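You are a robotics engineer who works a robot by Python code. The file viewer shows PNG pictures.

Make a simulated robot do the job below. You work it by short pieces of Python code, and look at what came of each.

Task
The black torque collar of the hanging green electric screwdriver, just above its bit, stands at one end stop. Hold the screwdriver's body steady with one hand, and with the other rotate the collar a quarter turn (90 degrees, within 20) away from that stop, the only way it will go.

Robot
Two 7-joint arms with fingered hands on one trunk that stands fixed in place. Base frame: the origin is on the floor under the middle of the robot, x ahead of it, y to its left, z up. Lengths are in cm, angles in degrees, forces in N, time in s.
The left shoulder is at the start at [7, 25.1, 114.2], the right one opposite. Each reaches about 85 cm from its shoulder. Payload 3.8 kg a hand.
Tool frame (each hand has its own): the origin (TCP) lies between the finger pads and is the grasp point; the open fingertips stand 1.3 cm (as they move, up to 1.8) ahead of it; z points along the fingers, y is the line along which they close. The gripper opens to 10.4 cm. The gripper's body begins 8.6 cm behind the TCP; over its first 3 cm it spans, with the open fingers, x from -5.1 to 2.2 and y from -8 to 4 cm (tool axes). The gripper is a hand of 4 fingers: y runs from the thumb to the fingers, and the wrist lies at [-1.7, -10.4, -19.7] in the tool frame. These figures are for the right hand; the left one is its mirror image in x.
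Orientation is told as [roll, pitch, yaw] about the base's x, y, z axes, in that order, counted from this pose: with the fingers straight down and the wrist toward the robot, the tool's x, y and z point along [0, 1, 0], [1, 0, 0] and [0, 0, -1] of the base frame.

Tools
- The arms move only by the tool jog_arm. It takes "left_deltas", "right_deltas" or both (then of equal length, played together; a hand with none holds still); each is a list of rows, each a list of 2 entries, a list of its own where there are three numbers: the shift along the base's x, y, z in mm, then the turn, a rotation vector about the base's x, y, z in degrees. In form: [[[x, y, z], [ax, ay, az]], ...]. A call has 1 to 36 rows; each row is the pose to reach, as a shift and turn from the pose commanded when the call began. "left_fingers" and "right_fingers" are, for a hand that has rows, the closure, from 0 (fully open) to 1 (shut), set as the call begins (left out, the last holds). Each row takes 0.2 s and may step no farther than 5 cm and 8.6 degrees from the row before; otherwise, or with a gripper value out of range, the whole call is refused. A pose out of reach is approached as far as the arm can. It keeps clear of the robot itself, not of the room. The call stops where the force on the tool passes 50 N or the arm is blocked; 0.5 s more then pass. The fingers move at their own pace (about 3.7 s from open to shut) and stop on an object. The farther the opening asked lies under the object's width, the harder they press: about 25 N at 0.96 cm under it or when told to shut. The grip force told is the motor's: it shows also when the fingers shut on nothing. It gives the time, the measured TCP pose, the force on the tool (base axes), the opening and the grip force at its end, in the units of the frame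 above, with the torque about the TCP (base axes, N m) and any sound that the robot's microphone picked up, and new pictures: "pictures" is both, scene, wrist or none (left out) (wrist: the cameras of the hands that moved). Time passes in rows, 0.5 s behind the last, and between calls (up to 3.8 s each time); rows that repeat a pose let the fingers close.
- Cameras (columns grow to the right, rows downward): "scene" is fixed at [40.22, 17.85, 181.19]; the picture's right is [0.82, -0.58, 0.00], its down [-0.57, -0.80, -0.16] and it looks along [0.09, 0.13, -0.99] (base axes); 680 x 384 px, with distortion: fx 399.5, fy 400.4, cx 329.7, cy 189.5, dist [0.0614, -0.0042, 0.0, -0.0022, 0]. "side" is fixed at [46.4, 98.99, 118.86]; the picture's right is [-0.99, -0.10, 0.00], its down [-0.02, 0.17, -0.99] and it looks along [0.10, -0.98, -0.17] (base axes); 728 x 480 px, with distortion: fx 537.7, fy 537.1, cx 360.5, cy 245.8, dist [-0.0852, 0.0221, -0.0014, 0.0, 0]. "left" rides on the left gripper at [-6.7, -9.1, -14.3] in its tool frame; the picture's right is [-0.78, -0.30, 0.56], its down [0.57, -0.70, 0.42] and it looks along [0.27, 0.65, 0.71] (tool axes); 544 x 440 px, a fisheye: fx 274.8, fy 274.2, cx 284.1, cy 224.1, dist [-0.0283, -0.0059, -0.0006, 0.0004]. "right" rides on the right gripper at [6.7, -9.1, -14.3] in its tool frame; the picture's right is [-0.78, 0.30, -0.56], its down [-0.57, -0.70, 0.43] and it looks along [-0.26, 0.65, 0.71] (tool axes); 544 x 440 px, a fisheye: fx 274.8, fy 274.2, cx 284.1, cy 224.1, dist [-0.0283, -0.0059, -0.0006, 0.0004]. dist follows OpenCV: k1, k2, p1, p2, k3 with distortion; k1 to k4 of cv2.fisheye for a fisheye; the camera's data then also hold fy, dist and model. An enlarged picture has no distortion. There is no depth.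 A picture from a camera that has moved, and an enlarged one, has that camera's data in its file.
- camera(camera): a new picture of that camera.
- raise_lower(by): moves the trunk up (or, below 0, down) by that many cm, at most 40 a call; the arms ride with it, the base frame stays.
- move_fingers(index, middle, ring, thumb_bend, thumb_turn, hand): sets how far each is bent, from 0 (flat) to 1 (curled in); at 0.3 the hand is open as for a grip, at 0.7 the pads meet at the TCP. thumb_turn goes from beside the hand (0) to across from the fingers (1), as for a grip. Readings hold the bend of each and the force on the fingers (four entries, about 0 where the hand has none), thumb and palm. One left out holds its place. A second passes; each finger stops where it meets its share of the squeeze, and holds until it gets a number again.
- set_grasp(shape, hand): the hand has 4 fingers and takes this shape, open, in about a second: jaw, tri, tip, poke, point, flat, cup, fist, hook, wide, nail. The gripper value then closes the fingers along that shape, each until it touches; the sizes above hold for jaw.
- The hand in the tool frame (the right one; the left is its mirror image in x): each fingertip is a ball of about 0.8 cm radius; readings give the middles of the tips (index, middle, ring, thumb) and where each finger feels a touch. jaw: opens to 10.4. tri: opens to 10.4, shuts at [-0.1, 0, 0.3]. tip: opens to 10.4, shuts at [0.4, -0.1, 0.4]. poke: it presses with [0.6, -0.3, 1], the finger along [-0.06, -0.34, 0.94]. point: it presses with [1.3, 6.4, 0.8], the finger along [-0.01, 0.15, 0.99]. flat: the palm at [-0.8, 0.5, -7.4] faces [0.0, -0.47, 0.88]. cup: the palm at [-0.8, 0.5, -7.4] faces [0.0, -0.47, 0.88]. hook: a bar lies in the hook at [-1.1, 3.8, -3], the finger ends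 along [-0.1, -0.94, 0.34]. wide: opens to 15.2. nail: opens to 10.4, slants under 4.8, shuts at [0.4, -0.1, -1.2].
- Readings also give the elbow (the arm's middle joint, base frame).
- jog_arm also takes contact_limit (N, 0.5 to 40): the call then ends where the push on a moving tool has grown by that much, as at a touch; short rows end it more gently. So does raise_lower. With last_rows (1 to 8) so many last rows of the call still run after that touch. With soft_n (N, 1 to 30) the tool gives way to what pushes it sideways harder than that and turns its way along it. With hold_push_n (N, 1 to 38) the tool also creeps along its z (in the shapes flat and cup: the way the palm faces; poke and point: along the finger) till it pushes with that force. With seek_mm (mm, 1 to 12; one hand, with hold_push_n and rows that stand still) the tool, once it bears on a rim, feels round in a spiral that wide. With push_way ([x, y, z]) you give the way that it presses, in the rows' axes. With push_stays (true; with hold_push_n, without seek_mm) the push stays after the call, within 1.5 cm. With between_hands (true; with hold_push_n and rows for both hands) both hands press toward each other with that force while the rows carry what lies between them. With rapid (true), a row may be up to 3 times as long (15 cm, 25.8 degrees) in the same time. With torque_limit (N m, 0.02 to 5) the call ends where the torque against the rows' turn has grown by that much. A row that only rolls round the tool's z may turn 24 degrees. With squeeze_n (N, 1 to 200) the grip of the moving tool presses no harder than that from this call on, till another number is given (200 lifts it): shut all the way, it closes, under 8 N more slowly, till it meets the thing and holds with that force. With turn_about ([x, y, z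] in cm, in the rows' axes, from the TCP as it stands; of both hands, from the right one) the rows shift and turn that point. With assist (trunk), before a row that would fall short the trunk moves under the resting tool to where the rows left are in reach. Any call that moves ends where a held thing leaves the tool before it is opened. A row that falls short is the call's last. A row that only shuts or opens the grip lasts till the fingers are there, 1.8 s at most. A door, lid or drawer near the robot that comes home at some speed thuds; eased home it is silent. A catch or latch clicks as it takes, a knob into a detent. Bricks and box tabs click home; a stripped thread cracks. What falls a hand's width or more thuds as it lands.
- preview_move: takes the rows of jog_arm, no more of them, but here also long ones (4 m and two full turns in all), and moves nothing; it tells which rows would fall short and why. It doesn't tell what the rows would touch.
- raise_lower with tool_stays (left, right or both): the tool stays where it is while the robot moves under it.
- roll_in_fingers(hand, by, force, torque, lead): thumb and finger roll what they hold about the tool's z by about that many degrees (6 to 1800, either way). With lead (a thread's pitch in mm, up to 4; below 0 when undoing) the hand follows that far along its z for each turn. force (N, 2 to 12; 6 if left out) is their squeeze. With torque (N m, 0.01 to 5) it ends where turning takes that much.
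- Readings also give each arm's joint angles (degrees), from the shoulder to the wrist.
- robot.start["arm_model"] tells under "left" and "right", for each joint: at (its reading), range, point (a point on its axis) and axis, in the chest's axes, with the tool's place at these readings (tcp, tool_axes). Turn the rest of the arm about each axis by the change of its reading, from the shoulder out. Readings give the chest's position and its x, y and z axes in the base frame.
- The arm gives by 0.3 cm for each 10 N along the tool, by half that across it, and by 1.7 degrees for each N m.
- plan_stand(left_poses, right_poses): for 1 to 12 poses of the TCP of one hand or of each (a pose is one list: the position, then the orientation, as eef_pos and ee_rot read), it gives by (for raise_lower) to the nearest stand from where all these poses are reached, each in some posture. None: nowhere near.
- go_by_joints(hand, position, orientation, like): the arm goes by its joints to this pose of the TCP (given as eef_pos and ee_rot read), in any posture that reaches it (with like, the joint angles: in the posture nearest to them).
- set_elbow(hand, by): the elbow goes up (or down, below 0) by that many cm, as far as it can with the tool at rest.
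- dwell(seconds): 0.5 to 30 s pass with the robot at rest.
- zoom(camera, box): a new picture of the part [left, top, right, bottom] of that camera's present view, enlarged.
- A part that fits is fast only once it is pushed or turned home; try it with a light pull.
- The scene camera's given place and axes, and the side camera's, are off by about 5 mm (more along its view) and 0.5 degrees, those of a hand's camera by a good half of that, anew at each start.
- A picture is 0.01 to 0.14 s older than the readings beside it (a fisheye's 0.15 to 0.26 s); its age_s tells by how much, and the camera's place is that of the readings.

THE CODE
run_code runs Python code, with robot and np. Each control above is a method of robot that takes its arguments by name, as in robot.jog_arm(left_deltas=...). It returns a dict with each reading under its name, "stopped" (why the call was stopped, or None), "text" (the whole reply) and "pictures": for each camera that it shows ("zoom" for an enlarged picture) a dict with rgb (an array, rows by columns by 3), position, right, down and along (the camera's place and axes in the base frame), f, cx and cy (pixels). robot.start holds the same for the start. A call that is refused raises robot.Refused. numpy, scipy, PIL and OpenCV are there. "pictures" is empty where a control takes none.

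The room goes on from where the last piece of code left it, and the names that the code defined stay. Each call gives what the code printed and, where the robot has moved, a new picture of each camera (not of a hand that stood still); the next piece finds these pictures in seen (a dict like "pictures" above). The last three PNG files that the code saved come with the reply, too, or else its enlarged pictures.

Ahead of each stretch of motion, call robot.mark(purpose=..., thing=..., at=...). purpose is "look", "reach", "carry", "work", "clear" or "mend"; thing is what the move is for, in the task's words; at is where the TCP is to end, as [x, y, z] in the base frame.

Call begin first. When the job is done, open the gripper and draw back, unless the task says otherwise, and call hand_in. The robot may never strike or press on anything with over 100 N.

Request:
begin()

```text
The code runs in /workdir/runs/start0.
t: 0.0
left_eef_pos: [40.59, 43.82, 121.56]
left_ee_rot: [-0.1, 0.1, 0.1]
left_force: [0.2, -0.8, 0.4]
left_ft_torque: [0.01, -0.02, 0.06]
left_opening: 10.38
left_finger_force: 0.0
left_shape: jaw
left_bend: [0.3, 0.3, 0.3, 0.3, 0.98]
left_finger forces: [0.0, 0.1, 0.0, 0.0, 0.1, 0.1]
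left_fingertips: [[-1.2, 5.87, 0.3], [1.03, 6.02, 0.4], [3.45, 5.94, -0.03], [-0.02, -6.0, 0.09]]
left_joint angles: [26.8, 110.9, 17.9, 108.9, 108.4, -82.6, 24.1]
left_elbow: [5.47, 54.87, 126.55]
right_eef_pos: [43.11, 3.01, 126.23]
right_ee_rot: [-0.1, 0.2, 0.0]
right_force: [-0.3, -0.1, 0.1]
right_ft_torque: [0.03, 0.03, 0.01]
right_opening: 10.38
right_finger_force: 0.2
right_shape: jaw
right_bend: [0.3, 0.3, 0.3, 0.3, 0.98]
right_finger forces: [0.1, 0.1, 0.1, 0.0, 0.0, 0.0]
right_fingertips: [[1.13, 5.89, 0.34], [-1.14, 6.04, 0.34], [-3.49, 5.89, 0.01], [0.02, -6.0, 0.07]]
right_joint angles: [135.1, 7.5, -72.2, 89.0, -89.9, 107.8, -98.4]
right_elbow: [32.11, -26.5, 134.59]
trunk travel left (down, up): [-29.4, 46.2]
chest position: [5.33, 0.09, 114.37]
chest axes: [[0.9907, -0.0002, -0.1363], [0.0, 1.0, -0.0015], [0.1363, 0.0015, 0.9907]]
at 0 s; pictures: scene, right, left, side
```

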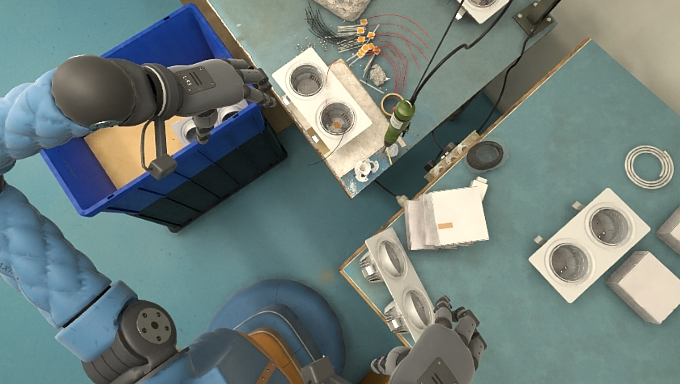

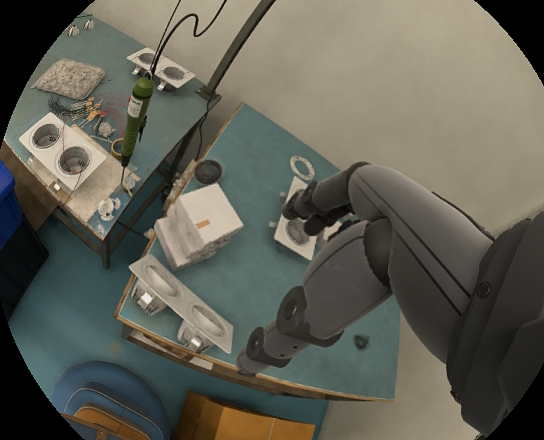

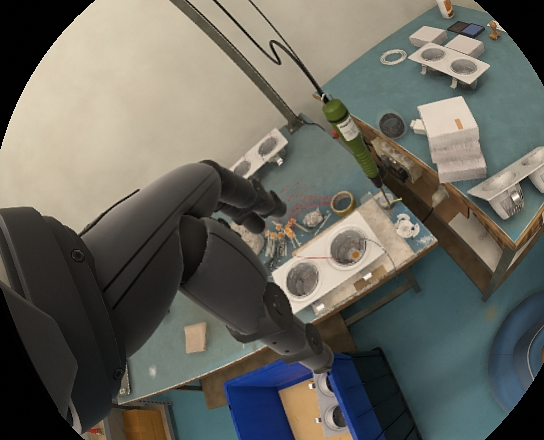

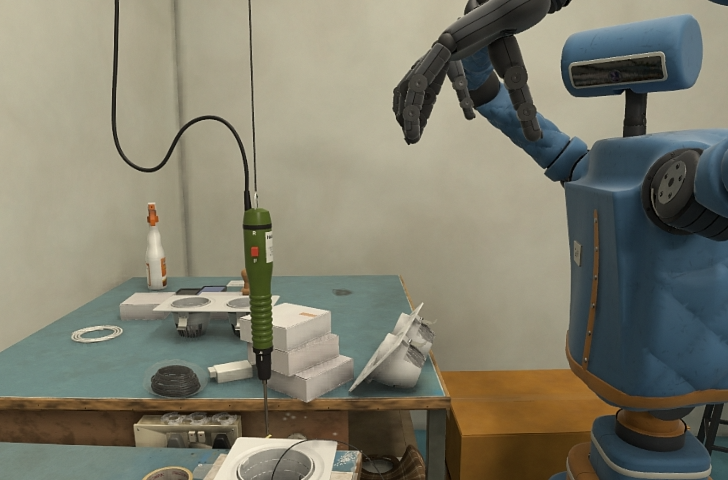

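```python
from PIL import Image
print(robot.start.keys())
print(robot.start["arm_model"])
z1=robot.zoom(camera="side", box=[180,190,340,450])
z2=robot.zoom(camera="side", box=[225,325,305,405])
z3=robot.zoom(camera="scene", box=[360,85,440,175])
for i,z in enumerate([z1,z2,z3]):
    p=z['pictures']['zoom']; print({k:v for k,v in p.items() if k!='rgb'}, p['rgb'].shape)
    Image.fromarray(p['rgb']).save(f'z{i}.png')
```

```text
dict_keys(['stopped', 'text', 't', 'left_eef_pos', 'left_ee_rot', 'left_force', 'left_ft_torque', 'left_opening', 'left_finger_force', 'left_shape', 'left_bend', 'left_finger forces', 'left_fingertips', 'left_joint angles', 'left_elbow', 'right_eef_pos', 'right_ee_rot', 'right_force', 'right_ft_torque', 'right_opening', 'right_finger_force', 'right_shape', 'right_bend', 'right_finger forces', 'right_fingertips', 'right_joint angles', 'right_elbow', 'trunk travel left (down, up)', 'chest position', 'chest axes', 'pictures', 'arm_model'])
{'left': {'at': [26.78, 110.87, 17.9, 108.86, 108.43, -82.58, 24.13], 'range': [[-66.0, 170.0], [-23.0, 147.0], [-147.0, 147.0], [2.0, 144.0], [-164.0, 164.0], [-115.0, 115.0], [-172.0, 172.0]], 'point': [[1.65, 17.99, 0.08], [1.65, 24.89, 0.09], [0.09, 33.93, 3.18], [-1.43, 54.67, 12.41], [5.77, 53.31, 19.17], [20.58, 45.09, 30.24], [24.47, 45.1, 26.34]], 'axis': [[0.0002, -1.0, -0.0015], [0.8914, -0.0005, 0.4531], [0.1616, -0.9339, -0.319], [0.6768, 0.3401, -0.6529], [-0.7319, 0.4063, -0.547], [-0.2891, -0.9121, -0.2907], [-0.7064, -0.0016, 0.7078]], 'slides': [False, False, False, False, False, False, False], 'tcp': [33.64, 43.45, 12.21], 'tool_axes': [[-0.0002, 1.0, 0.0021], [0.9904, -0.0001, 0.1382], [0.1382, 0.0021, -0.9904]]}, 'right': {'at': [135.12, 7.49, -72.22, 89.04, -89.95, 107.8, -98.36], 'range': [[-66.0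, 170.0], [-23.0, 147.0], [-147.0, 147.0], [2.0, 144.0], [-164.0, 164.0], [-115.0, 115.0], [-172.0, 172.0]], 'point': [[1.66, -18.34, 0.03], [1.66, -25.24, 0.02], [8.41, -26.51, 6.83], [23.77, -26.68, 23.63], [24.71, -18.15, 28.71], [22.32, 0.9, 35.1], [26.21, 0.91, 31.21]], 'axis': [[0.0002, -1.0, -0.0015], [0.7106, 0.0012, -0.7036], [0.6976, -0.1312, 0.7044], [-0.7046, -0.3038, 0.6412], [-0.1182, 0.9413, 0.3161], [-0.7003, 0.1467, -0.6987], [0.7065, 0.0016, -0.7077]], 'slides': [False, False, False, False, False, False, False], 'tcp': [35.38, 2.62, 17.08], 'tool_axes': [[-0.0003, 1.0, 0.002], [0.9904, 0.0, 0.1383], [0.1383, 0.002, -0.9904]]}}
{'position': array([ 46.4 ,  98.99, 118.86]), 'right': array([-0.9948, -0.102 ,  0.    ]), 'down': array([-0.0173,  0.1685, -0.9856]), 'along': array([ 0.1005, -0.9804, -0.1694]), 'f': 969.3, 'cx': 548.9, 'cy': 101.5, 'age_s': 0.049} (479, 728, 3)
{'position': array([ 46.4 ,  98.99, 118.86]), 'right': array([-0.9948, -0.102 ,  0.    ]), 'down': array([-0.0173,  0.1685, -0.9856]), 'along': array([ 0.1005, -0.9804, -0.1694]), 'f': 3134.7, 'cx': 926.7, 'cy': -463.9, 'age_s': 0.049} (479, 728, 3)
{'position': array([ 40.22,  17.85, 181.19]), 'right': array([ 0.8151, -0.5793,  0.    ]), 'down': array([-0.5716, -0.8042, -0.163 ]), 'along': array([ 0.0944,  0.1329, -0.9866]), 'f': 1718.7, 'cx': 38.5, 'cy': 446.6, 'age_s': 0.037} (385, 680, 3)
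at 0 s; pictures: z0.png, z1.png, z2.png
```

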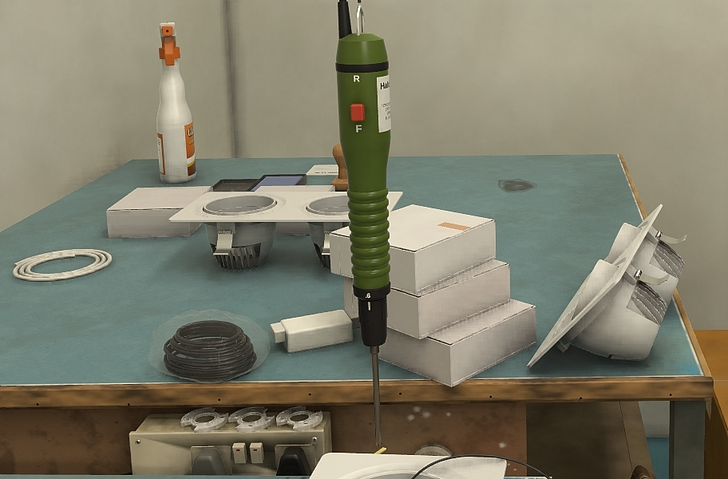

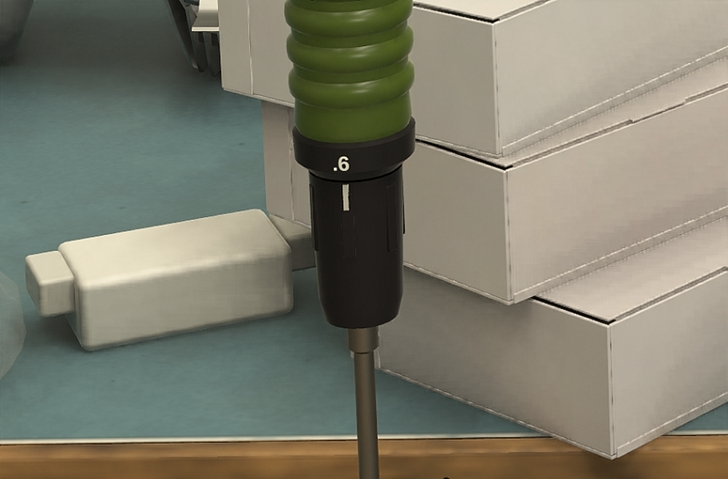

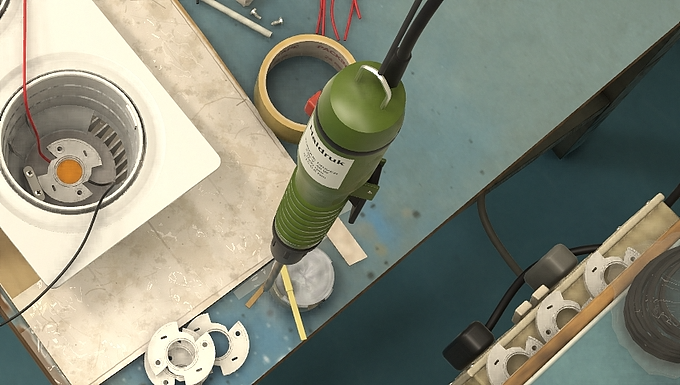

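```python
zs1,zs2,zsc=[z['pictures']['zoom'] for z in (z1,z2,z3)]
def Z(cam,box,name):
    p=robot.zoom(camera=cam, box=box)['pictures']['zoom']
    print(name,{k:(np.round(v,4).tolist() if k!='model' else v) for k,v in p.items() if k!='rgb'}, p['rgb'].shape)
    Image.fromarray(p['rgb']).save(name+'.png'); return p
zr1=Z('right',[75,65,195,205],'a')
zr2=Z('right',[100,135,150,185],'b')
zl1=Z('left',[295,85,425,215],'c')
```

```text
a {'position': [33.99, 9.6, 140.5], 'right': [0.2968, -0.7756, 0.5571], 'down': [-0.7014, -0.5729, -0.4241], 'along': [0.6481, -0.2648, -0.714], 'f': 622.4, 'cx': 754.1, 'cy': 582.1, 'age_s': 0.246} (544, 544, 3)
b {'position': [33.99, 9.6, 140.5], 'right': [0.2968, -0.7756, 0.5571], 'down': [-0.7014, -0.5729, -0.4241], 'along': [0.6481, -0.2648, -0.714], 'f': 1741.7, 'cx': 1484.5, 'cy': 769.5, 'age_s': 0.246} (544, 544, 3)
c {'position': [31.69, 37.09, 135.85], 'right': [-0.2956, -0.7762, -0.5569], 'down': [-0.7012, 0.5722, -0.4253], 'along': [0.6488, 0.2648, -0.7134], 'f': 905.1, 'cx': -36.2, 'cy': 573.9, 'age_s': 0.212} (544, 544, 3)
at 0 s; pictures: a.png, b.png, c.png
```

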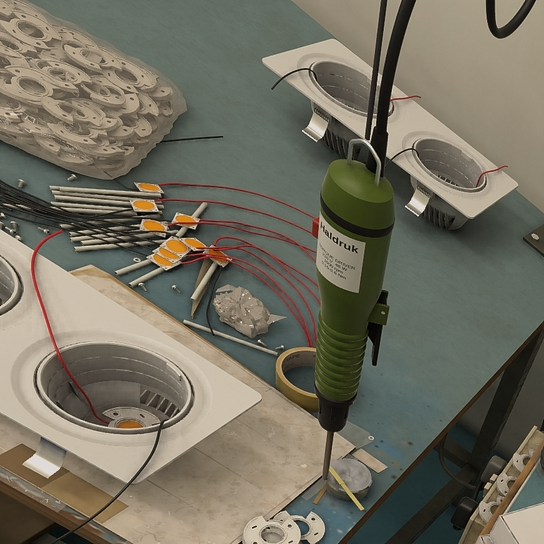

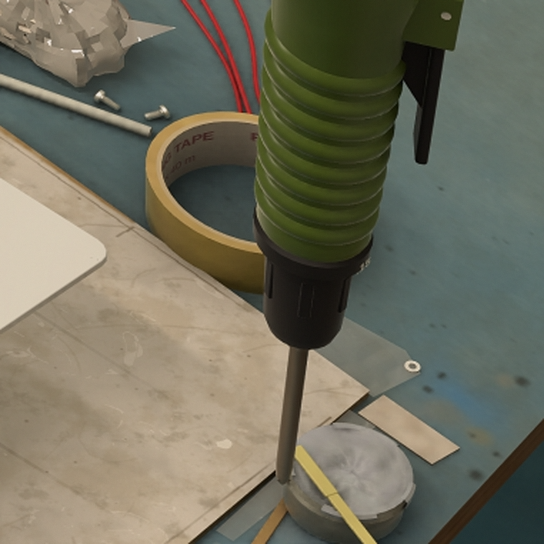

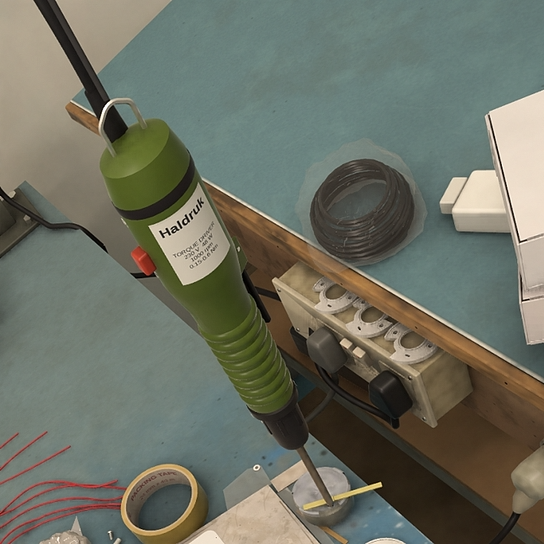

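```python
def ray(p,u,v):
    d=np.array(p['along'])+np.array(p['right'])*(u-p['cx'])/p['f']+np.array(p['down'])*(v-p['cy'])/p['f']
    return np.array(p['position'],float), d/np.linalg.norm(d)
def tri(*obs):
    A=np.zeros((3,3));b=np.zeros(3);R=[]
    for p,u,v in obs:
        o,d=ray(p,u,v);M=np.eye(3)-np.outer(d,d);A+=M;b+=M@o;R.append((o,M))
    x=np.linalg.solve(A,b)
    return x.round(2),[round(float(np.linalg.norm(M@(x-o))),2) for o,M in R]
def proj(p,X):
    d=np.array(X,float)-np.array(p['position']);z=d@np.array(p['along'])
    return np.array([p['cx']+p['f']*(d@np.array(p['right']))/z,p['cy']+p['f']*(d@np.array(p['down']))/z])
print('bit tip',tri((zs1,380,446),(zr1,325,478),(zl1,332,505),(zsc,266,290)))
print('loop top',tri((zs1,360,3),(zr1,364,141),(zl1,118,100),(zsc,380,76)))
print('collar bottom',tri((zs1,374,343),(zr1,331,422),(zl1,295,438)))
print('ring top',tri((zs1,371,287),(zr1,336,390),(zl1,274,398),(zsc,296,232)))
print('red',tri((zs1,358,112),(zl1,142,261),(zsc,312,104),(zr1,315,227)))
print('lever tip',tri((zr1,375,365),(zsc,351,222),(zl1,268,321)))
print('lever pivot',tri((zr1,383,311),(zsc,370,193),(zl1,238,249)))
a=Z('side',[245,335,285,385],'a')
b=Z('left',[358,160,398,200],'b')
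c=Z('right',[112,148,138,174],'c')
```

```text
bit tip (array([66.85, 31.25, 80.11]), [0.44, 0.19, 0.49, 0.18])
loop top (array([ 66.97,  31.15, 114.25]), [0.2, 0.03, 0.25, 0.16])
collar bottom (array([67.03, 31.26, 88.55]), [0.41, 0.06, 0.37])
ring top (array([66.88, 31.21, 92.95]), [0.21, 0.18, 0.39, 0.36])
red (array([ 66.76,  33.46, 106.8 ]), [0.27, 0.46, 0.19, 0.1])
lever tip (array([67.99, 29.29, 97.39]), [0.27, 0.23, 0.31])
lever pivot (array([ 67.59,  29.14, 103.29]), [0.2, 0.18, 0.24])
a {'position': [46.4, 98.99, 118.86], 'right': [-0.9948, -0.102, 0.0], 'down': [-0.0173, 0.1685, -0.9856], 'along': [0.1005, -0.9804, -0.1694], 'f': 5042.0, 'cx': 1266.6, 'cy': -841.9, 'age_s': 0.049} (479, 728, 3)
b {'position': [31.69, 37.09, 135.85], 'right': [-0.2956, -0.7762, -0.5569], 'down': [-0.7012, 0.5722, -0.4253], 'along': [0.6488, 0.2648, -0.7134], 'f': 2029.4, 'cx': -468.3, 'cy': 622.7, 'age_s': 0.212} (544, 544, 3)
c {'position': [33.99, 9.6, 140.5], 'right': [0.2968, -0.7756, 0.5571], 'down': [-0.7014, -0.5729, -0.4241], 'along': [0.6481, -0.2648, -0.714], 'f': 2029.4, 'cx': 1657.8, 'cy': 824.8, 'age_s': 0.246} (544, 544, 3)
at 0 s; pictures: a.png, b.png, c.png
```

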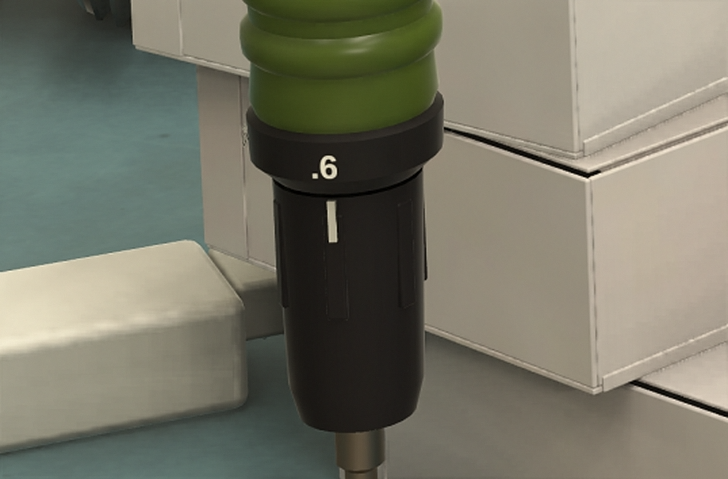

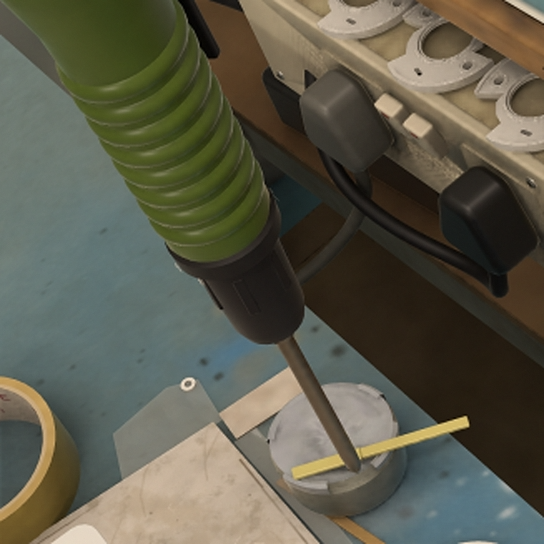

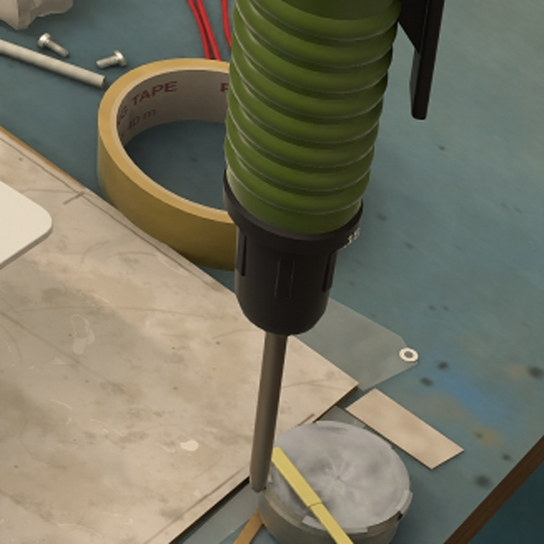

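```python
a2=Z('side',[248,343,268,359],'a')
im=Image.fromarray(a['rgb']).crop((220,80,320,200)).resize((800,960),Image.BICUBIC); im.save('b.png')
c=Z('side',[120,300,460,480],'c')
```

```text
a {'position': [46.4, 98.99, 118.86], 'right': [-0.9948, -0.102, 0.0], 'down': [-0.0173, 0.1685, -0.9856], 'along': [0.1005, -0.9804, -0.1694], 'f': 7932.8, 'cx': 1887.0, 'cy': -1325.8, 'age_s': 0.049} (479, 728, 3)
c {'position': [46.4, 98.99, 118.86], 'right': [-0.9948, -0.102, 0.0], 'down': [-0.0173, 0.1685, -0.9856], 'along': [0.1005, -0.9804, -0.1694], 'f': 1117.5, 'cx': 516.8, 'cy': -60.9, 'age_s': 0.049} (479, 728, 3)
at 0 s; pictures: a.png, b.png, c.png
```

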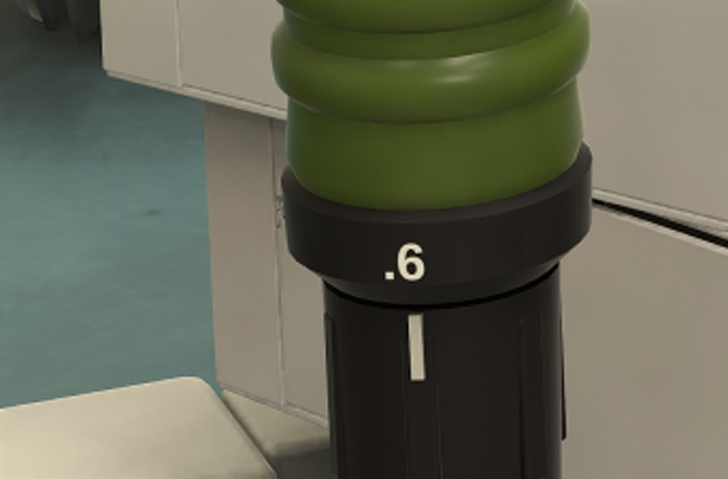

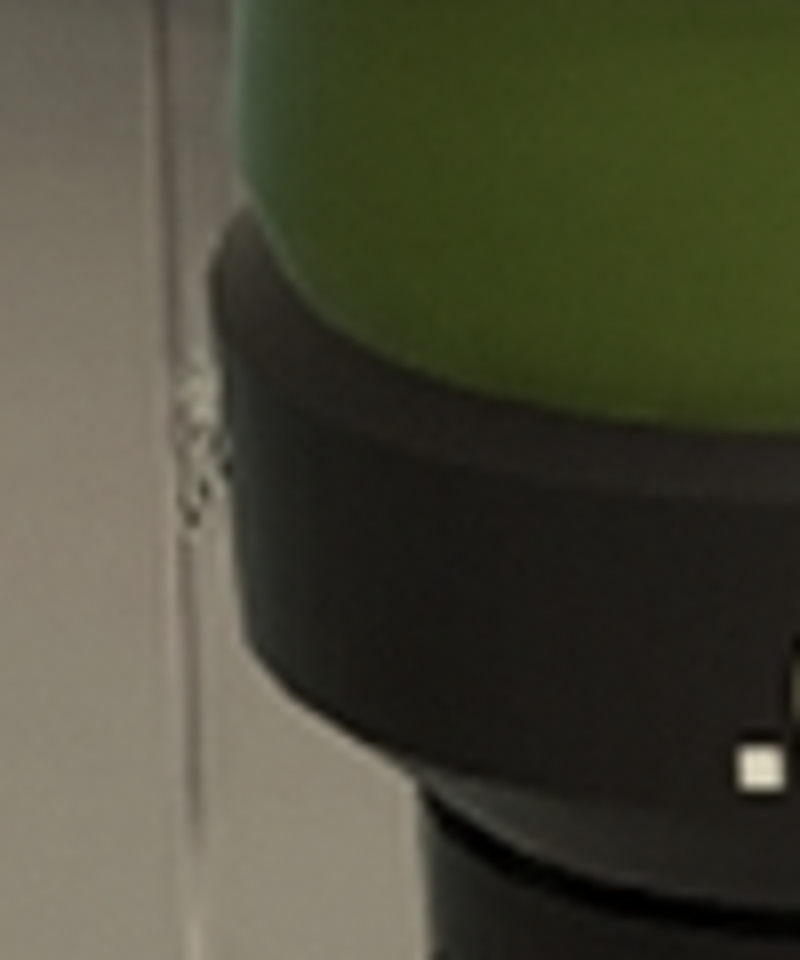

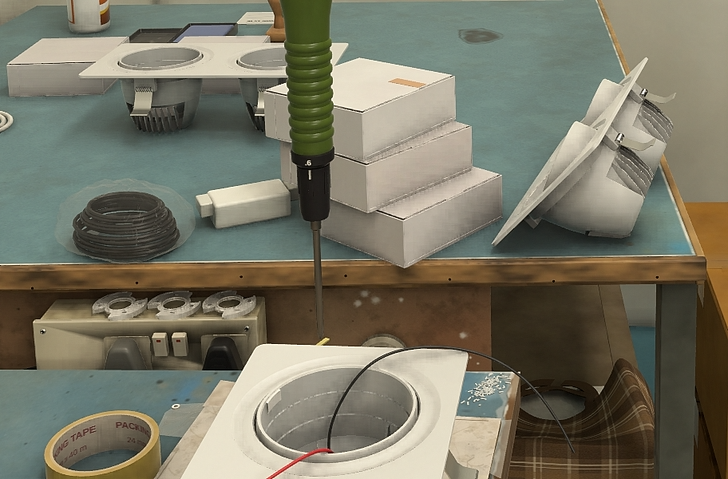

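```python
zs3=c
zs4=Z('side',[225,195,305,385],'a')
zsc2=Z('scene',[260,30,440,200],'b')
zl2=Z('left',[260,170,440,330],'c')
AX=np.array([66.92,31.2])
def on_axis_plane(p,u,v,AX=AX):
    o,d=ray(p,u,v); n=np.array([*(AX-o[:2]),0]); n/=np.linalg.norm(n)
    t=((np.array([*AX,0])-o)@n)/(d@n); return (o+t*d)
def width(p,u1,v1,u2,v2):
    A=on_axis_plane(p,u1,v1);B=on_axis_plane(p,u2,v2); return ((A+B)/2).round(2), round(float(np.linalg.norm(A-B)),2)
print('ring top',width(a,246,110,443,100))
print('ring bot',width(a,251,160,443,148))
print('collar top',width(a,273,180,423,170))
print('collar cyl end',width(a,288,385,424,378))
print('collar bottom',width(a,297,412,417,405))
print('rib',width(a,240,35,442,25))
print('upper',width(zs1,336,70,388,68),width(zs1,340,135,390,133),width(zs1,347,190,387,189))
```

```text
a {'position': [46.4, 98.99, 118.86], 'right': [-0.9948, -0.102, 0.0], 'down': [-0.0173, 0.1685, -0.9856], 'along': [0.1005, -0.9804, -0.1694], 'f': 1340.0, 'cx': 604.0, 'cy': 127.2, 'age_s': 0.049} (479, 728, 3)
b {'position': [40.22, 17.85, 181.19], 'right': [0.8151, -0.5793, 0.0], 'down': [-0.5716, -0.8042, -0.163], 'along': [0.0944, 0.1329, -0.9866], 'f': 914.8, 'cx': 293.6, 'cy': 360.9, 'age_s': 0.037} (385, 680, 3)
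c {'position': [31.69, 37.09, 135.85], 'right': [-0.2956, -0.7762, -0.5569], 'down': [-0.7012, 0.5722, -0.4253], 'along': [0.6488, 0.2648, -0.7134], 'f': 693.0, 'cx': 64.3, 'cy': 187.6, 'age_s': 0.212} (544, 544, 3)
ring top (array([66.76, 31.15, 93.  ]), 2.8)
ring bot (array([66.75, 31.15, 92.26]), 2.74)
collar top (array([66.74, 31.15, 91.94]), 2.14)
collar cyl end (array([66.73, 31.14, 88.77]), 1.96)
collar bottom (array([66.72, 31.14, 88.35]), 1.73)
rib (array([66.77, 31.16, 94.14]), 2.87)
upper (array([ 66.94,  31.2 , 109.3 ]), 3.7) (array([ 66.88,  31.19, 104.49]), 3.6) (array([ 66.87,  31.18, 100.3 ]), 2.91)
at 0 s; pictures: a.png, b.png, c.png
```

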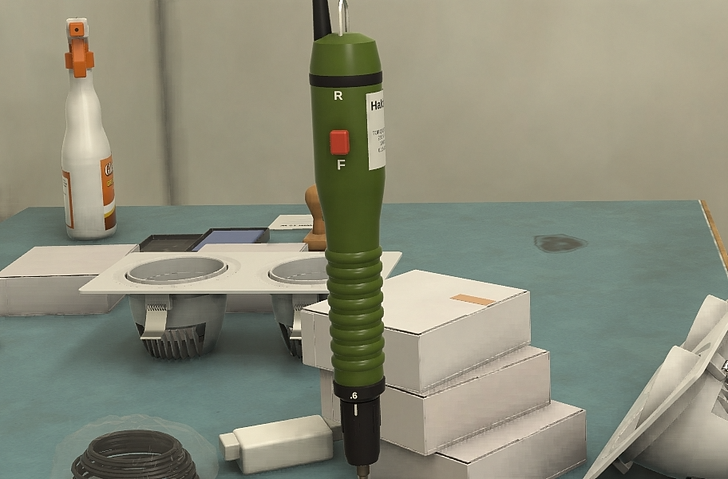

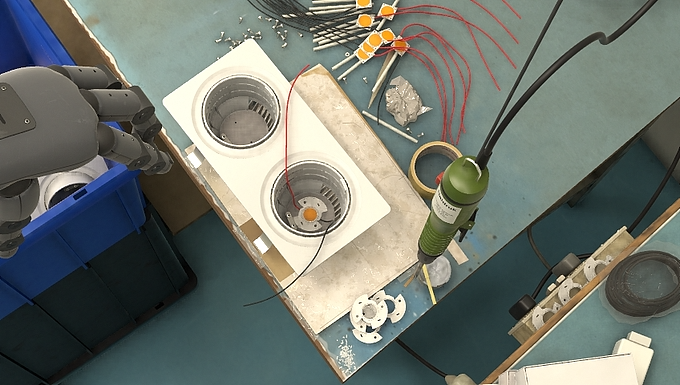

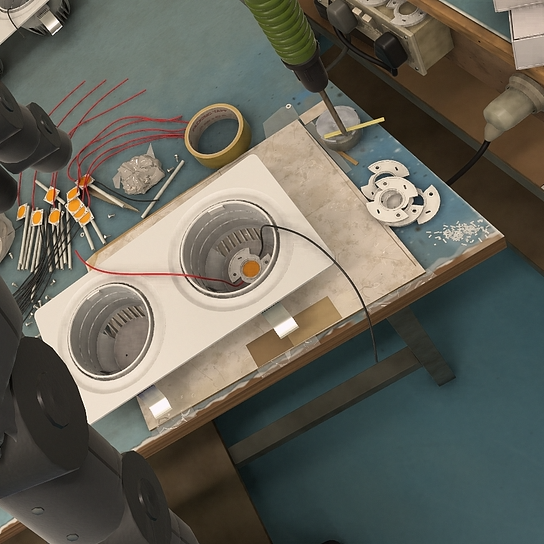

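```python
from scipy.spatial.transform import Rotation as Rot
print('panel corner far',tri((zs3,258,345),(zsc2,391,209),(zl2,253,153)))
print('panel corner near',tri((zs3,469,351),(zsc2,300,277),(zl2,334,262)))
print('wire end',tri((zs3,574,452),(zsc2,244,306),(zl2,377,362)))
print('wire top',tri((zs3,420,348),(zsc2,318,252),(zl2,305,237)))
print('table corner',tri((zsc2,343,381),(zl2,505,237)))
print('red wire end',tri((zsc2,308,66),(zl2,77,251)))
R0=np.array([[0,1,0],[1,0,0],[0,0,-1.]]).T
def R_of(rpy): return Rot.from_euler('xyz',rpy,degrees=True).as_matrix()@R0
def rpy_of(R): return Rot.from_matrix(R@R0.T).as_euler('xyz',degrees=True)
def Rh(hand,phi):
    z=np.array([np.cos(np.radians(phi)),np.sin(np.radians(phi)),0])
    x=np.array([0,0,1.]) if hand=='right' else np.array([0,0,-1.])
    return np.column_stack([x,np.cross(z,x),z])
def pose(p,R): return [float(v) for v in list(p)+list(rpy_of(R))]
for ph in (60,70,80,90):
    r=robot.plan_stand(right_poses=[pose([66.9,31.2,107],Rh('right',ph))]); print('R',ph,r['text'])
for ph in (30,15,0,-15,-30,-60,-75,-90,-105,-120):
    r=robot.plan_stand(left_poses=[pose([66.9,31.2,90],Rh('left',ph))]); print('L',ph,r['text'])
```

```text
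panel corner far (array([68.47, 38.68, 83.6 ]), [0.33, 0.16, 0.47])
panel corner near (array([55.71, 38.31, 83.66]), [0.28, 0.21, 0.46])
wire end (array([49.29, 40.2 , 78.76]), [0.23, 0.22, 0.43])
wire top (array([58.62, 39.16, 84.22]), [0.42, 0.09, 0.37])
table corner (array([53.64, 26.84, 76.79]), [0.2, 0.2])
red wire end (array([70.18, 57.22, 85.18]), [0.0, 0.0])
R 60 by: -20.0
R 70 by: -20.0
R 80 by: -20.0
R 90 by: -20.0
L 30 by: -10.0
L 15 by: -10.0
L 0 by: -10.0
L -15 by: 0.0
L -30 by: 0.0
L -60 by: -10.0
L -75 by: -10.0
L -90 by: -20.0
L -105 by: -20.0
L -120 by: None
at 0 s; pictures: scene, side
```

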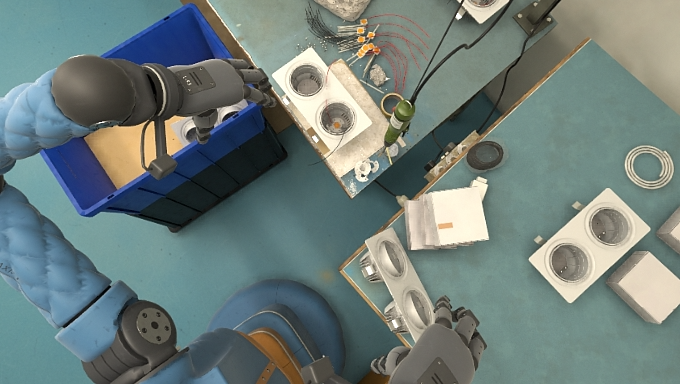

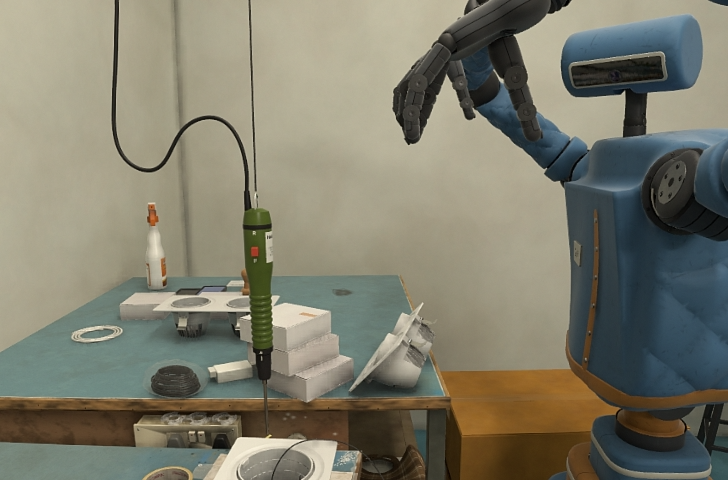

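```python
def Rt(hand,phi,tilt=0):
    # tilt>0: fingers point down by that much (about the closing line), wrist higher
    R=Rh(hand,phi); z=R[:,2]; ax=np.cross([0,0,1.],z)
    return Rot.from_rotvec(np.radians(tilt)*ax).as_matrix()@R
print(Rt('left',0,10).round(2))
for phR in (80,90,100):
  for p0 in (5,-5,-15):
    r=robot.plan_stand(right_poses=[pose([66.9,31.2,107.5],Rt('right',phR,0))]*4,left_poses=[pose([66.9,31.2,90],Rt('left',p0-d,10)) for d in (0,30,60,95)])
    print(phR,p0,r['text'])
a=Z('scene',[20,0,320,240],'a')
b=Z('left',[200,320,440,440],'b')
c=Z('scene',[330,160,520,360],'c')
```

```text
[[-0.17  0.    0.98]
 [ 0.    1.    0.  ]
 [-0.98  0.   -0.17]]
80 5 by: -20.0
80 -5 by: -20.0
80 -15 by: -20.0
90 5 by: -20.0
90 -5 by: -20.0
90 -15 by: -20.0
100 5 by: -20.0
100 -5 by: -20.0
100 -15 by: -20.0
a {'position': [40.22, 17.85, 181.19], 'right': [0.8151, -0.5793, 0.0], 'down': [-0.5716, -0.8042, -0.163], 'along': [0.0944, 0.1329, -0.9866], 'f': 649.0, 'cx': 553.1, 'cy': 303.0, 'age_s': 0.037} (385, 680, 3)
b {'position': [31.69, 37.09, 135.85], 'right': [-0.2956, -0.7762, -0.5569], 'down': [-0.7012, 0.5722, -0.4253], 'along': [0.6488, 0.2648, -0.7134], 'f': 403.6, 'cx': 171.7, 'cy': -60.6, 'age_s': 0.212} (544, 544, 3)
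c {'position': [40.22, 17.85, 181.19], 'right': [0.8151, -0.5793, 0.0], 'down': [-0.5716, -0.8042, -0.163], 'along': [0.0944, 0.1329, -0.9866], 'f': 777.7, 'cx': 156.3, 'cy': 57.2, 'age_s': 0.037} (385, 680, 3)
at 0 s; pictures: scene, side, a.png, b.png, c.png
```

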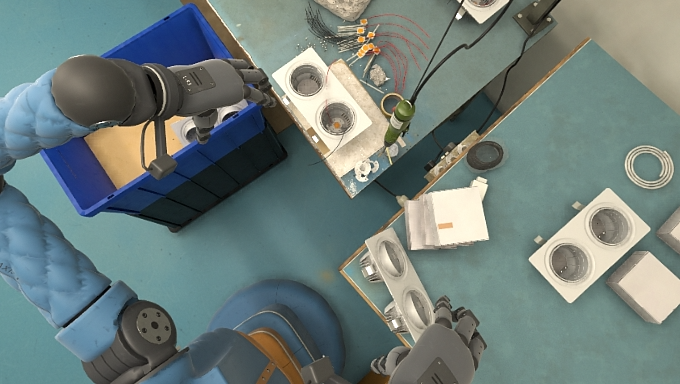

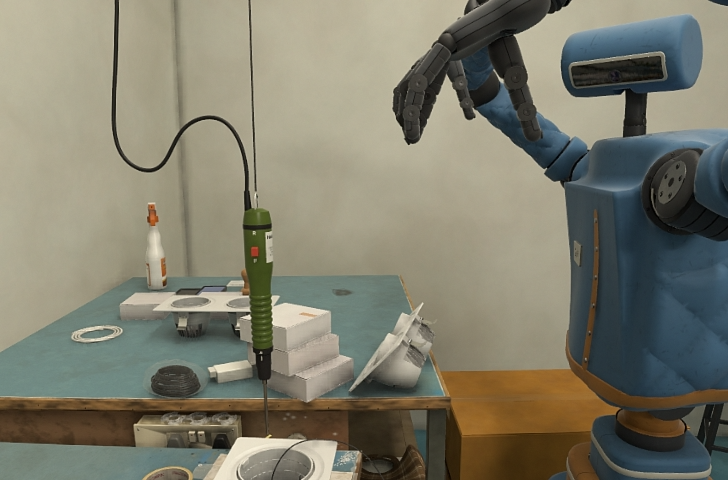

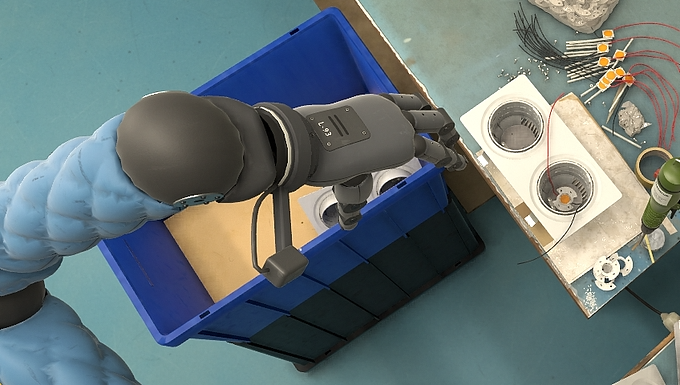

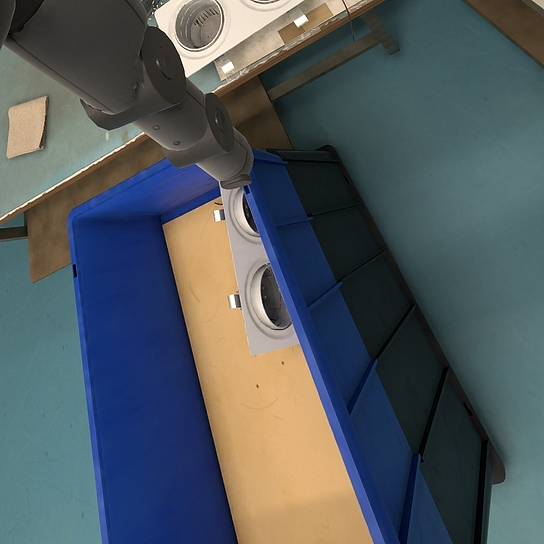

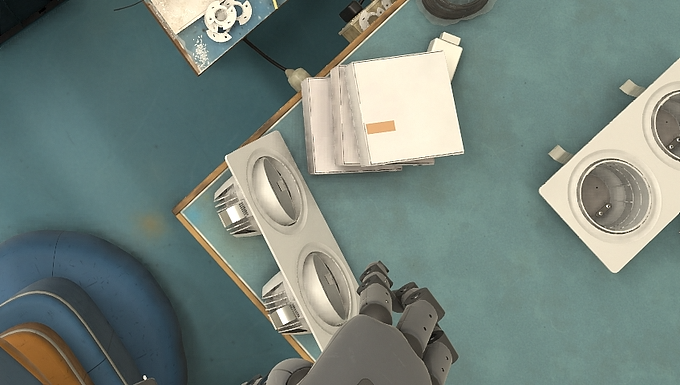

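```python
print('crate corner',tri((a,333,9),(b,70,213)))
print('box top',tri((c,352,63),(zs3,362,111)))
print('leaning panel top',tri((c,225,157),(zs3,628,88)))
AM=robot.start['arm_model']
def fk(hand,q,st):
    m=AM[hand]; R=np.eye(3); t=np.zeros(3); pts=[]
    for i in range(7):
        p=np.array(m['point'][i]); ax=np.array(m['axis'][i]); ax/=np.linalg.norm(ax)
        pts.append(R@p+t)
        Ri=Rot.from_rotvec(ax*np.radians(q[i]-m['at'][i])).as_matrix()
        t=R@(p-Ri@p)+t; R=R@Ri
    C=np.array(st['chest axes']).T; c0=np.array(st['chest position'])
    return C@(R@np.array(m['tcp'])+t)+c0, C@R@np.array(m['tool_axes']).T, np.array([C@p+c0 for p in pts])
st=robot.start
for h in ('left','right'):
    p,R,pts=fk(h,st[h+'_joint angles'],st); print(p.round(2),rpy_of(R).round(1)); print(pts.round(1))
```

```text
crate corner (array([ 49.7 , 100.13,  72.33]), [0.48, 0.48])
box top (array([67.23, 16.11, 90.58]), [0.07, 0.07])
leaning panel top (array([47.34, 16.01, 93.18]), [1.01, 1.01])
[ 40.31  43.55 121.82] [ 0.1 -0.1 -0. ]
[[  7.   18.1 114.2]
 [  7.   25.  114.2]
 [  5.8  34.  117.5]
 [  5.6  54.8 126.8]
 [ 13.6  53.4 132.5]
 [ 29.8  45.2 141.5]
 [ 33.1  45.2 137.1]]
[ 42.71   2.72 126.47] [ 0. -0.  0.]
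[[  7.  -18.3 114.2]
 [  7.  -25.2 114.2]
 [ 14.6 -26.4 120. ]
 [ 32.1 -26.6 134.6]
 [ 33.7 -18.  139.5]
 [ 32.3   1.  146.1]
 [ 35.6   1.  141.7]]
at 0 s; pictures: none, as the robot has not moved
```

```python
zsc3=c
zr3=Z('right',[110,170,260,370],'a')
zs5=Z('side',[330,280,460,410],'b')
```

```text
a {'position': [33.99, 9.6, 140.5], 'right': [0.2968, -0.7756, 0.5571], 'down': [-0.7014, -0.5729, -0.4241], 'along': [0.6481, -0.2648, -0.714], 'f': 563.7, 'cx': 541.2, 'cy': 133.4, 'age_s': 0.246} (544, 544, 3)
b {'position': [46.4, 98.99, 118.86], 'right': [-0.9948, -0.102, 0.0], 'down': [-0.0173, 0.1685, -0.9856], 'along': [0.1005, -0.9804, -0.1694], 'f': 1949.4, 'cx': 237.2, 'cy': -124.4, 'age_s': 0.049} (479, 728, 3)
at 0 s; pictures: a.png, b.png
```

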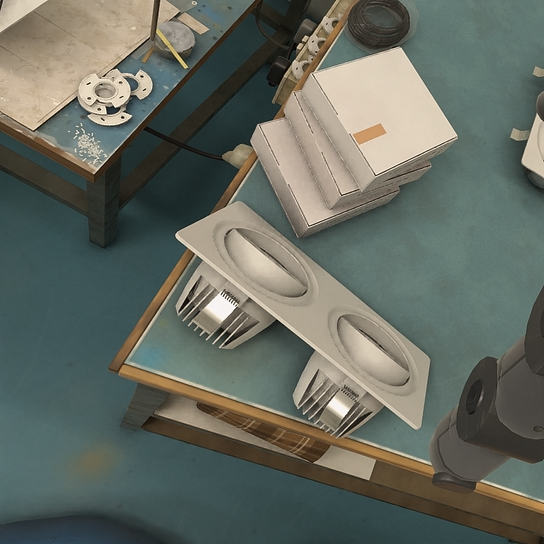

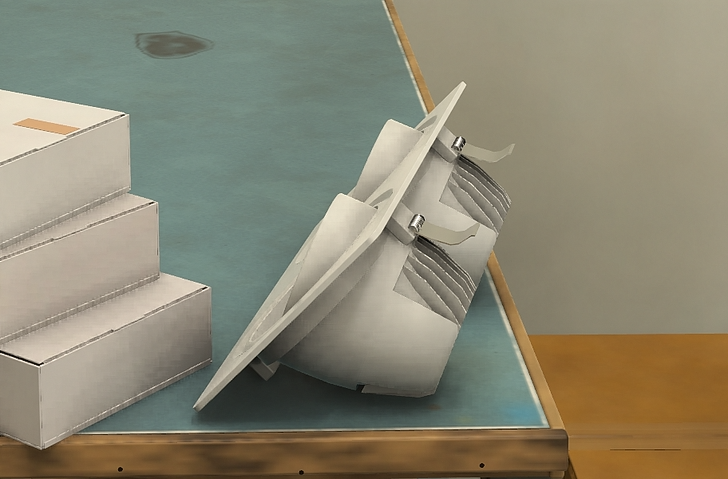

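```python
print('near top',tri((zsc3,225,157),(zs5,378,230),(zr3,176,236)))
print('far top',tri((zs5,464,83),(zr3,417,429)))
print('near bottom',tri((zsc3,278,131),(zs5,195,408),(zr3,241,202)))
robot.mark(purpose='reach',thing="screwdriver's body",at=[66.9,31.2,107.5])
st=robot.raise_lower(by=-20)
print(st['text'])
```

```text
near top (array([48.73, 15.74, 88.55]), [0.14, 0.11, 0.14])
far top (array([44.54, -9.85, 88.24]), [0.05, 0.05])
near bottom (array([57.26, 14.26, 79.04]), [0.13, 0.2, 0.18])
t: 3.0
left_eef_pos: [40.7, 43.77, 101.54]
left_ee_rot: [-0.1, 0.2, 0.1]
left_force: [0.0, 0.2, -0.6]
left_ft_torque: [0.0, 0.0, -0.01]
left_opening: 10.38
left_finger_force: 0.1
left_shape: jaw
left_bend: [0.3, 0.3, 0.3, 0.3, 0.98]
left_finger forces: [0.0, 0.1, 0.0, 0.0, 0.0, 0.0]
left_fingertips: [[-1.2, 5.87, 0.3], [1.03, 6.02, 0.4], [3.45, 5.94, -0.03], [-0.02, -6.0, 0.09]]
left_joint angles: [63.1, 96.6, 14.9, 117.1, 105.7, -105.0, 29.8]
left_elbow: [13.88, 57.08, 98.77]
right_eef_pos: [42.96, 2.91, 106.33]
right_ee_rot: [-0.2, 0.2, 0.0]
right_force: [0.4, 0.1, -0.4]
right_ft_torque: [0.0, 0.0, -0.02]
right_opening: 10.38
right_finger_force: 0.0
right_shape: jaw
right_bend: [0.3, 0.3, 0.3, 0.3, 0.98]
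right_finger forces: [0.1, 0.0, 0.0, 0.1, 0.0, 0.1]
right_fingertips: [[1.13, 5.89, 0.34], [-1.14, 6.04, 0.34], [-3.52, 5.94, -0.02], [0.02, -6.0, 0.07]]
right_joint angles: [149.4, 5.9, -64.2, 98.4, -83.8, 115.5, -85.8]
right_elbow: [38.94, -25.77, 115.36]
trunk travel left (down, up): [-9.4, 66.2]
chest position: [13.38, 0.25, 94.32]
chest axes: [[0.9365, -0.0005, -0.3507], [0.0, 1.0, -0.0015], [0.3507, 0.0014, 0.9365]]
at 3 s; pictures: scene, right, left, side
```

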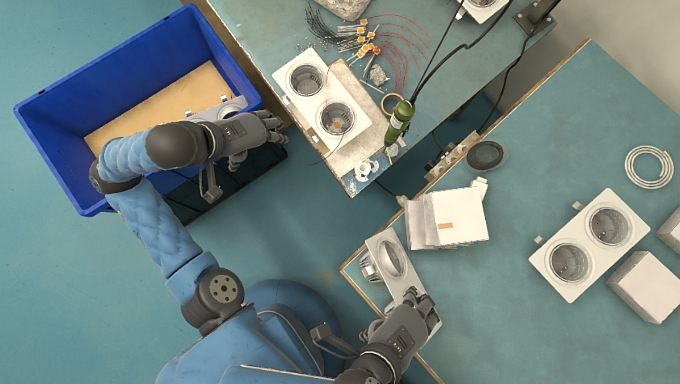

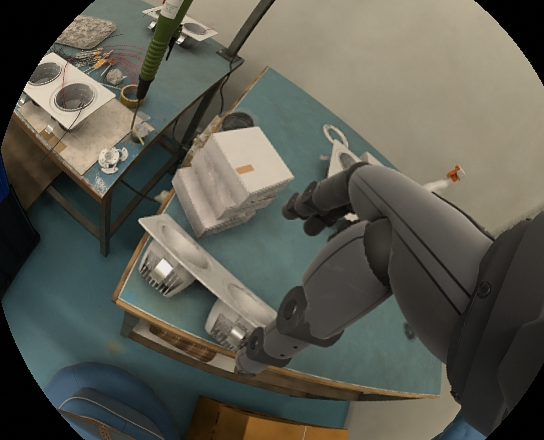

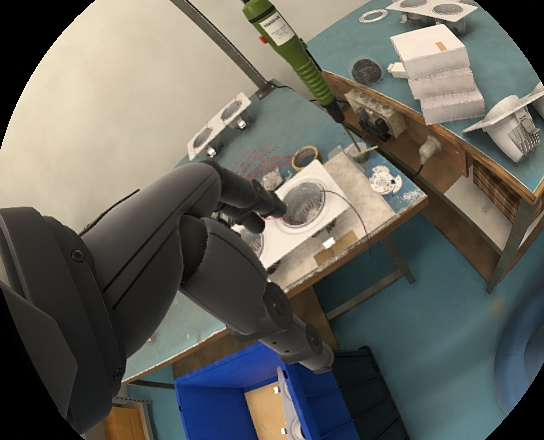

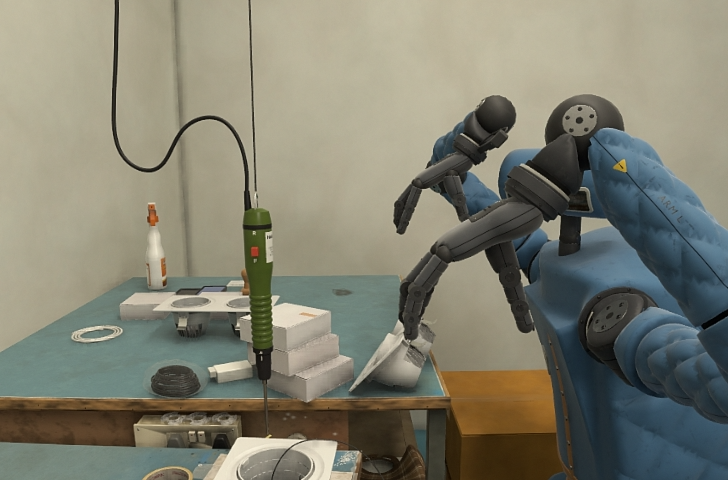

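```python
from scipy.optimize import least_squares
def cur(h,st): return np.array(st[h+'_eef_pos'],float), R_of(st[h+'_ee_rot'])
def rows_from(p0,R0_,poses):
    return [[[float(v) for v in (np.array(p)-p0)*10],[float(v) for v in Rot.from_matrix(R@R0_.T).as_rotvec(degrees=True)]] for p,R in poses]
def bez(P,s):
    P=[np.array(p,float) for p in P]
    while len(P)>1: P=[(1-s)*a+s*b for a,b in zip(P[:-1],P[1:])]
    return P[0]
def ease(s): return 0.5*s+0.5*(3*s*s-2*s**3)
def path(P,Ra,Rb,n,rot_end=1.0):
    rv=Rot.from_matrix(Rb@Ra.T).as_rotvec()
    return [(bez(P,ease(i/n)),Rot.from_rotvec(rv*ease(min(1,i/n/rot_end))).as_matrix()@Ra) for i in range(1,n+1)]
def ik(h,p,R,q0,st):
    lo,hi=np.array(AM[h]['range']).T
    def f(q):
        pp,RR,_=fk(h,q,st)
        return np.r_[pp-p,Rot.from_matrix(RR@R.T).as_rotvec(degrees=True)*0.5,(q-q0)*0.01]
    r=least_squares(f,np.clip(q0,lo+0.1,hi-0.1),bounds=(lo,hi)); return r.x,np.linalg.norm(r.fun[:6])
def sim(h,poses,st,every=3):
    q=np.array(st[h+'_joint angles'],float)
    for i,(p,R) in enumerate(poses):
        q,e=ik(h,p,R,q,st)
        if i%every==every-1 or i==len(poses)-1:
            pts=fk(h,q,st)[2]; print(i,p.round(1),q.round(0),'err',round(e,2),'elbow',pts[3].round(0),'wrist',pts[5].round(1))
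pR,RR=cur('right',st); pL,RL=cur('left',st)
phR=88; RRg=Rt('right',phR,0); gR=np.array([66.9,31.2,107.5])
phL=-8; RLg=Rt('left',phL,10); gL=np.array([66.9,31.2,90.0])
preR=gR-5*RRg[:,2]; preL=gL-5*RLg[:,2]
n=21
PR=path([pR,preR-10*RRg[:,2],preR],RR,RRg,n,0.9)
PL=path([pL,preL-6*RLg[:,2]+[0,2,2],preL],RL,RLg,n,1.0)
sw=[(gL,Rt('left',phL-d,10)) for d in range(0,101,10)]
sim('right',PR+[(gR,RRg)],st); sim('left',PL+sw,st)
r=robot.preview_move(left_deltas=rows_from(pL,RL,PL+sw),right_deltas=rows_from(pR,RR,PR+[(gR,RRg)]*len(sw)))
print(r['text'])
```

```text
2 [ 47.4   5.5 106.6] [145.   7. -65.  95. -91. 107. -87.] err 0.0 elbow [ 41. -26. 113.] wrist [ 36.9   0.5 125.6]
5 [ 52.9   9.2 106.8] [138.   8. -65.  92. -99.  94. -85.] err 0.0 elbow [ 43. -27. 110.] wrist [ 42.4  -0.5 123.9]
8 [ 58.3  13.3 107.1] [ 130.    8.  -64.   89. -108.   79.  -80.] err 0.0 elbow [ 45. -27. 106.] wrist [ 47.6  -1.  120.5]
11 [ 62.5  17.4 107.3] [ 121.    6.  -63.   86. -119.   63.  -73.] err 0.0 elbow [ 46. -26. 101.] wrist [ 51.6  -0.2 115.7]
14 [ 65.2  21.2 107.4] [ 113.    2.  -62.   83. -132.   50.  -63.] err 0.0 elbow [ 47. -23.  97.] wrist [ 54.2   2.  110.6]
17 [ 66.4  24.2 107.5] [ 106.   -4.  -59.   78. -146.   40.  -54.] err 0.0 elbow [ 47. -20.  93.] wrist [ 55.3   4.8 106.6]
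20 [ 66.7  26.2 107.5] [ 105.   -8.  -58.   74. -150.   38.  -53.] err 0.0 elbow [ 47. -18.  92.] wrist [ 55.6   6.9 105.8]
21 [ 66.9  31.2 107.5] [ 107.  -17.  -59.   61. -152.   34.  -53.] err 0.01 elbow [ 45. -13.  94.] wrist [ 55.8  11.9 105.8]
2 [ 43.7  42.  100.1] [  63.   87.   16.  122.   97. -105.   42.] err 0.01 elbow [18. 57. 95.] wrist [ 31.2  44.5 118.4]
5 [47.6 39.7 98.1] [  58.   75.   20.  130.   83. -104.   57.] err 0.0 elbow [22. 57. 90.] wrist [ 32.2  42.7 114. ]
8 [51.8 37.4 96. ] [  52.   66.   20.  138.   66. -101.   74.] err 0.0 elbow [24. 55. 85.] wrist [ 33.5  39.7 108.6]
11 [55.6 35.3 94.1] [ 49.  58.  11. 144.  43. -98.  92.] err 0.34 elbow [26. 53. 81.] wrist [ 35.4  35.8 103.2]
14 [58.6 33.6 92.6] [ 51.  48.  -3. 144.  17. -98. 106.] err 1.43 elbow [29. 49. 76.] wrist [38.5 31.6 98.7]
17 [60.8 32.5 91.5] [  49.   39.  -14.  144.   -7. -100.  118.] err 0.42 elbow [30. 45. 73.] wrist [39.8 27.1 94.7]
20 [62.  31.9 90.9] [  49.   33.  -20.  141.  -21. -100.  125.] err 0.0 elbow [31. 42. 71.] wrist [41.1 24.3 92.6]
23 [66.9 31.2 90. ] [ 44.  42. -10. 133.   4. -72. 124.] err 0.01 elbow [27. 46. 73.] wrist [44.6 31.2 91.8]
26 [66.9 31.2 90. ] [ 38.  64.  -6. 118.  55. -33. 101.] err 0.02 elbow [22. 54. 81.] wrist [47.6 42.3 91.8]
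29 [66.9 31.2 90. ] [ 54.  49.  -4.  90. 108. -60.  37.] err 0.01 elbow [29. 49. 78.] wrist [55.8 50.5 91.8]
31 [66.9 31.2 90. ] [ 72.  42. -10.  64. 116. -86.  21.] err 0.02 elbow [36. 46. 81.] wrist [63.  53.1 91.8]
left hand would fall short: row 12, 13, 14, 15, 16, 17, 18, 19, 20, 21 (row 12: joint 4 at its end (1 is at the shoulder); short by 0.7 cm and 3.0 degrees; another posture of the arm reaches the last pose; with assist the robot looks for a place from which the rows are in reach)
left fingertips at the last pose, as now bent (base frame): [[72.2, 28.8, 91.3], [72.4, 29.1, 89.0], [72.7, 29.9, 86.7], [61.0, 32.9, 90.1]]
right fingertips at the last pose, as now bent (base frame): [[72.8, 31.2, 108.7], [72.9, 31.3, 106.4], [72.9, 30.9, 104.0], [60.9, 31.5, 107.5]]
at 3 s; pictures: scene, side
```

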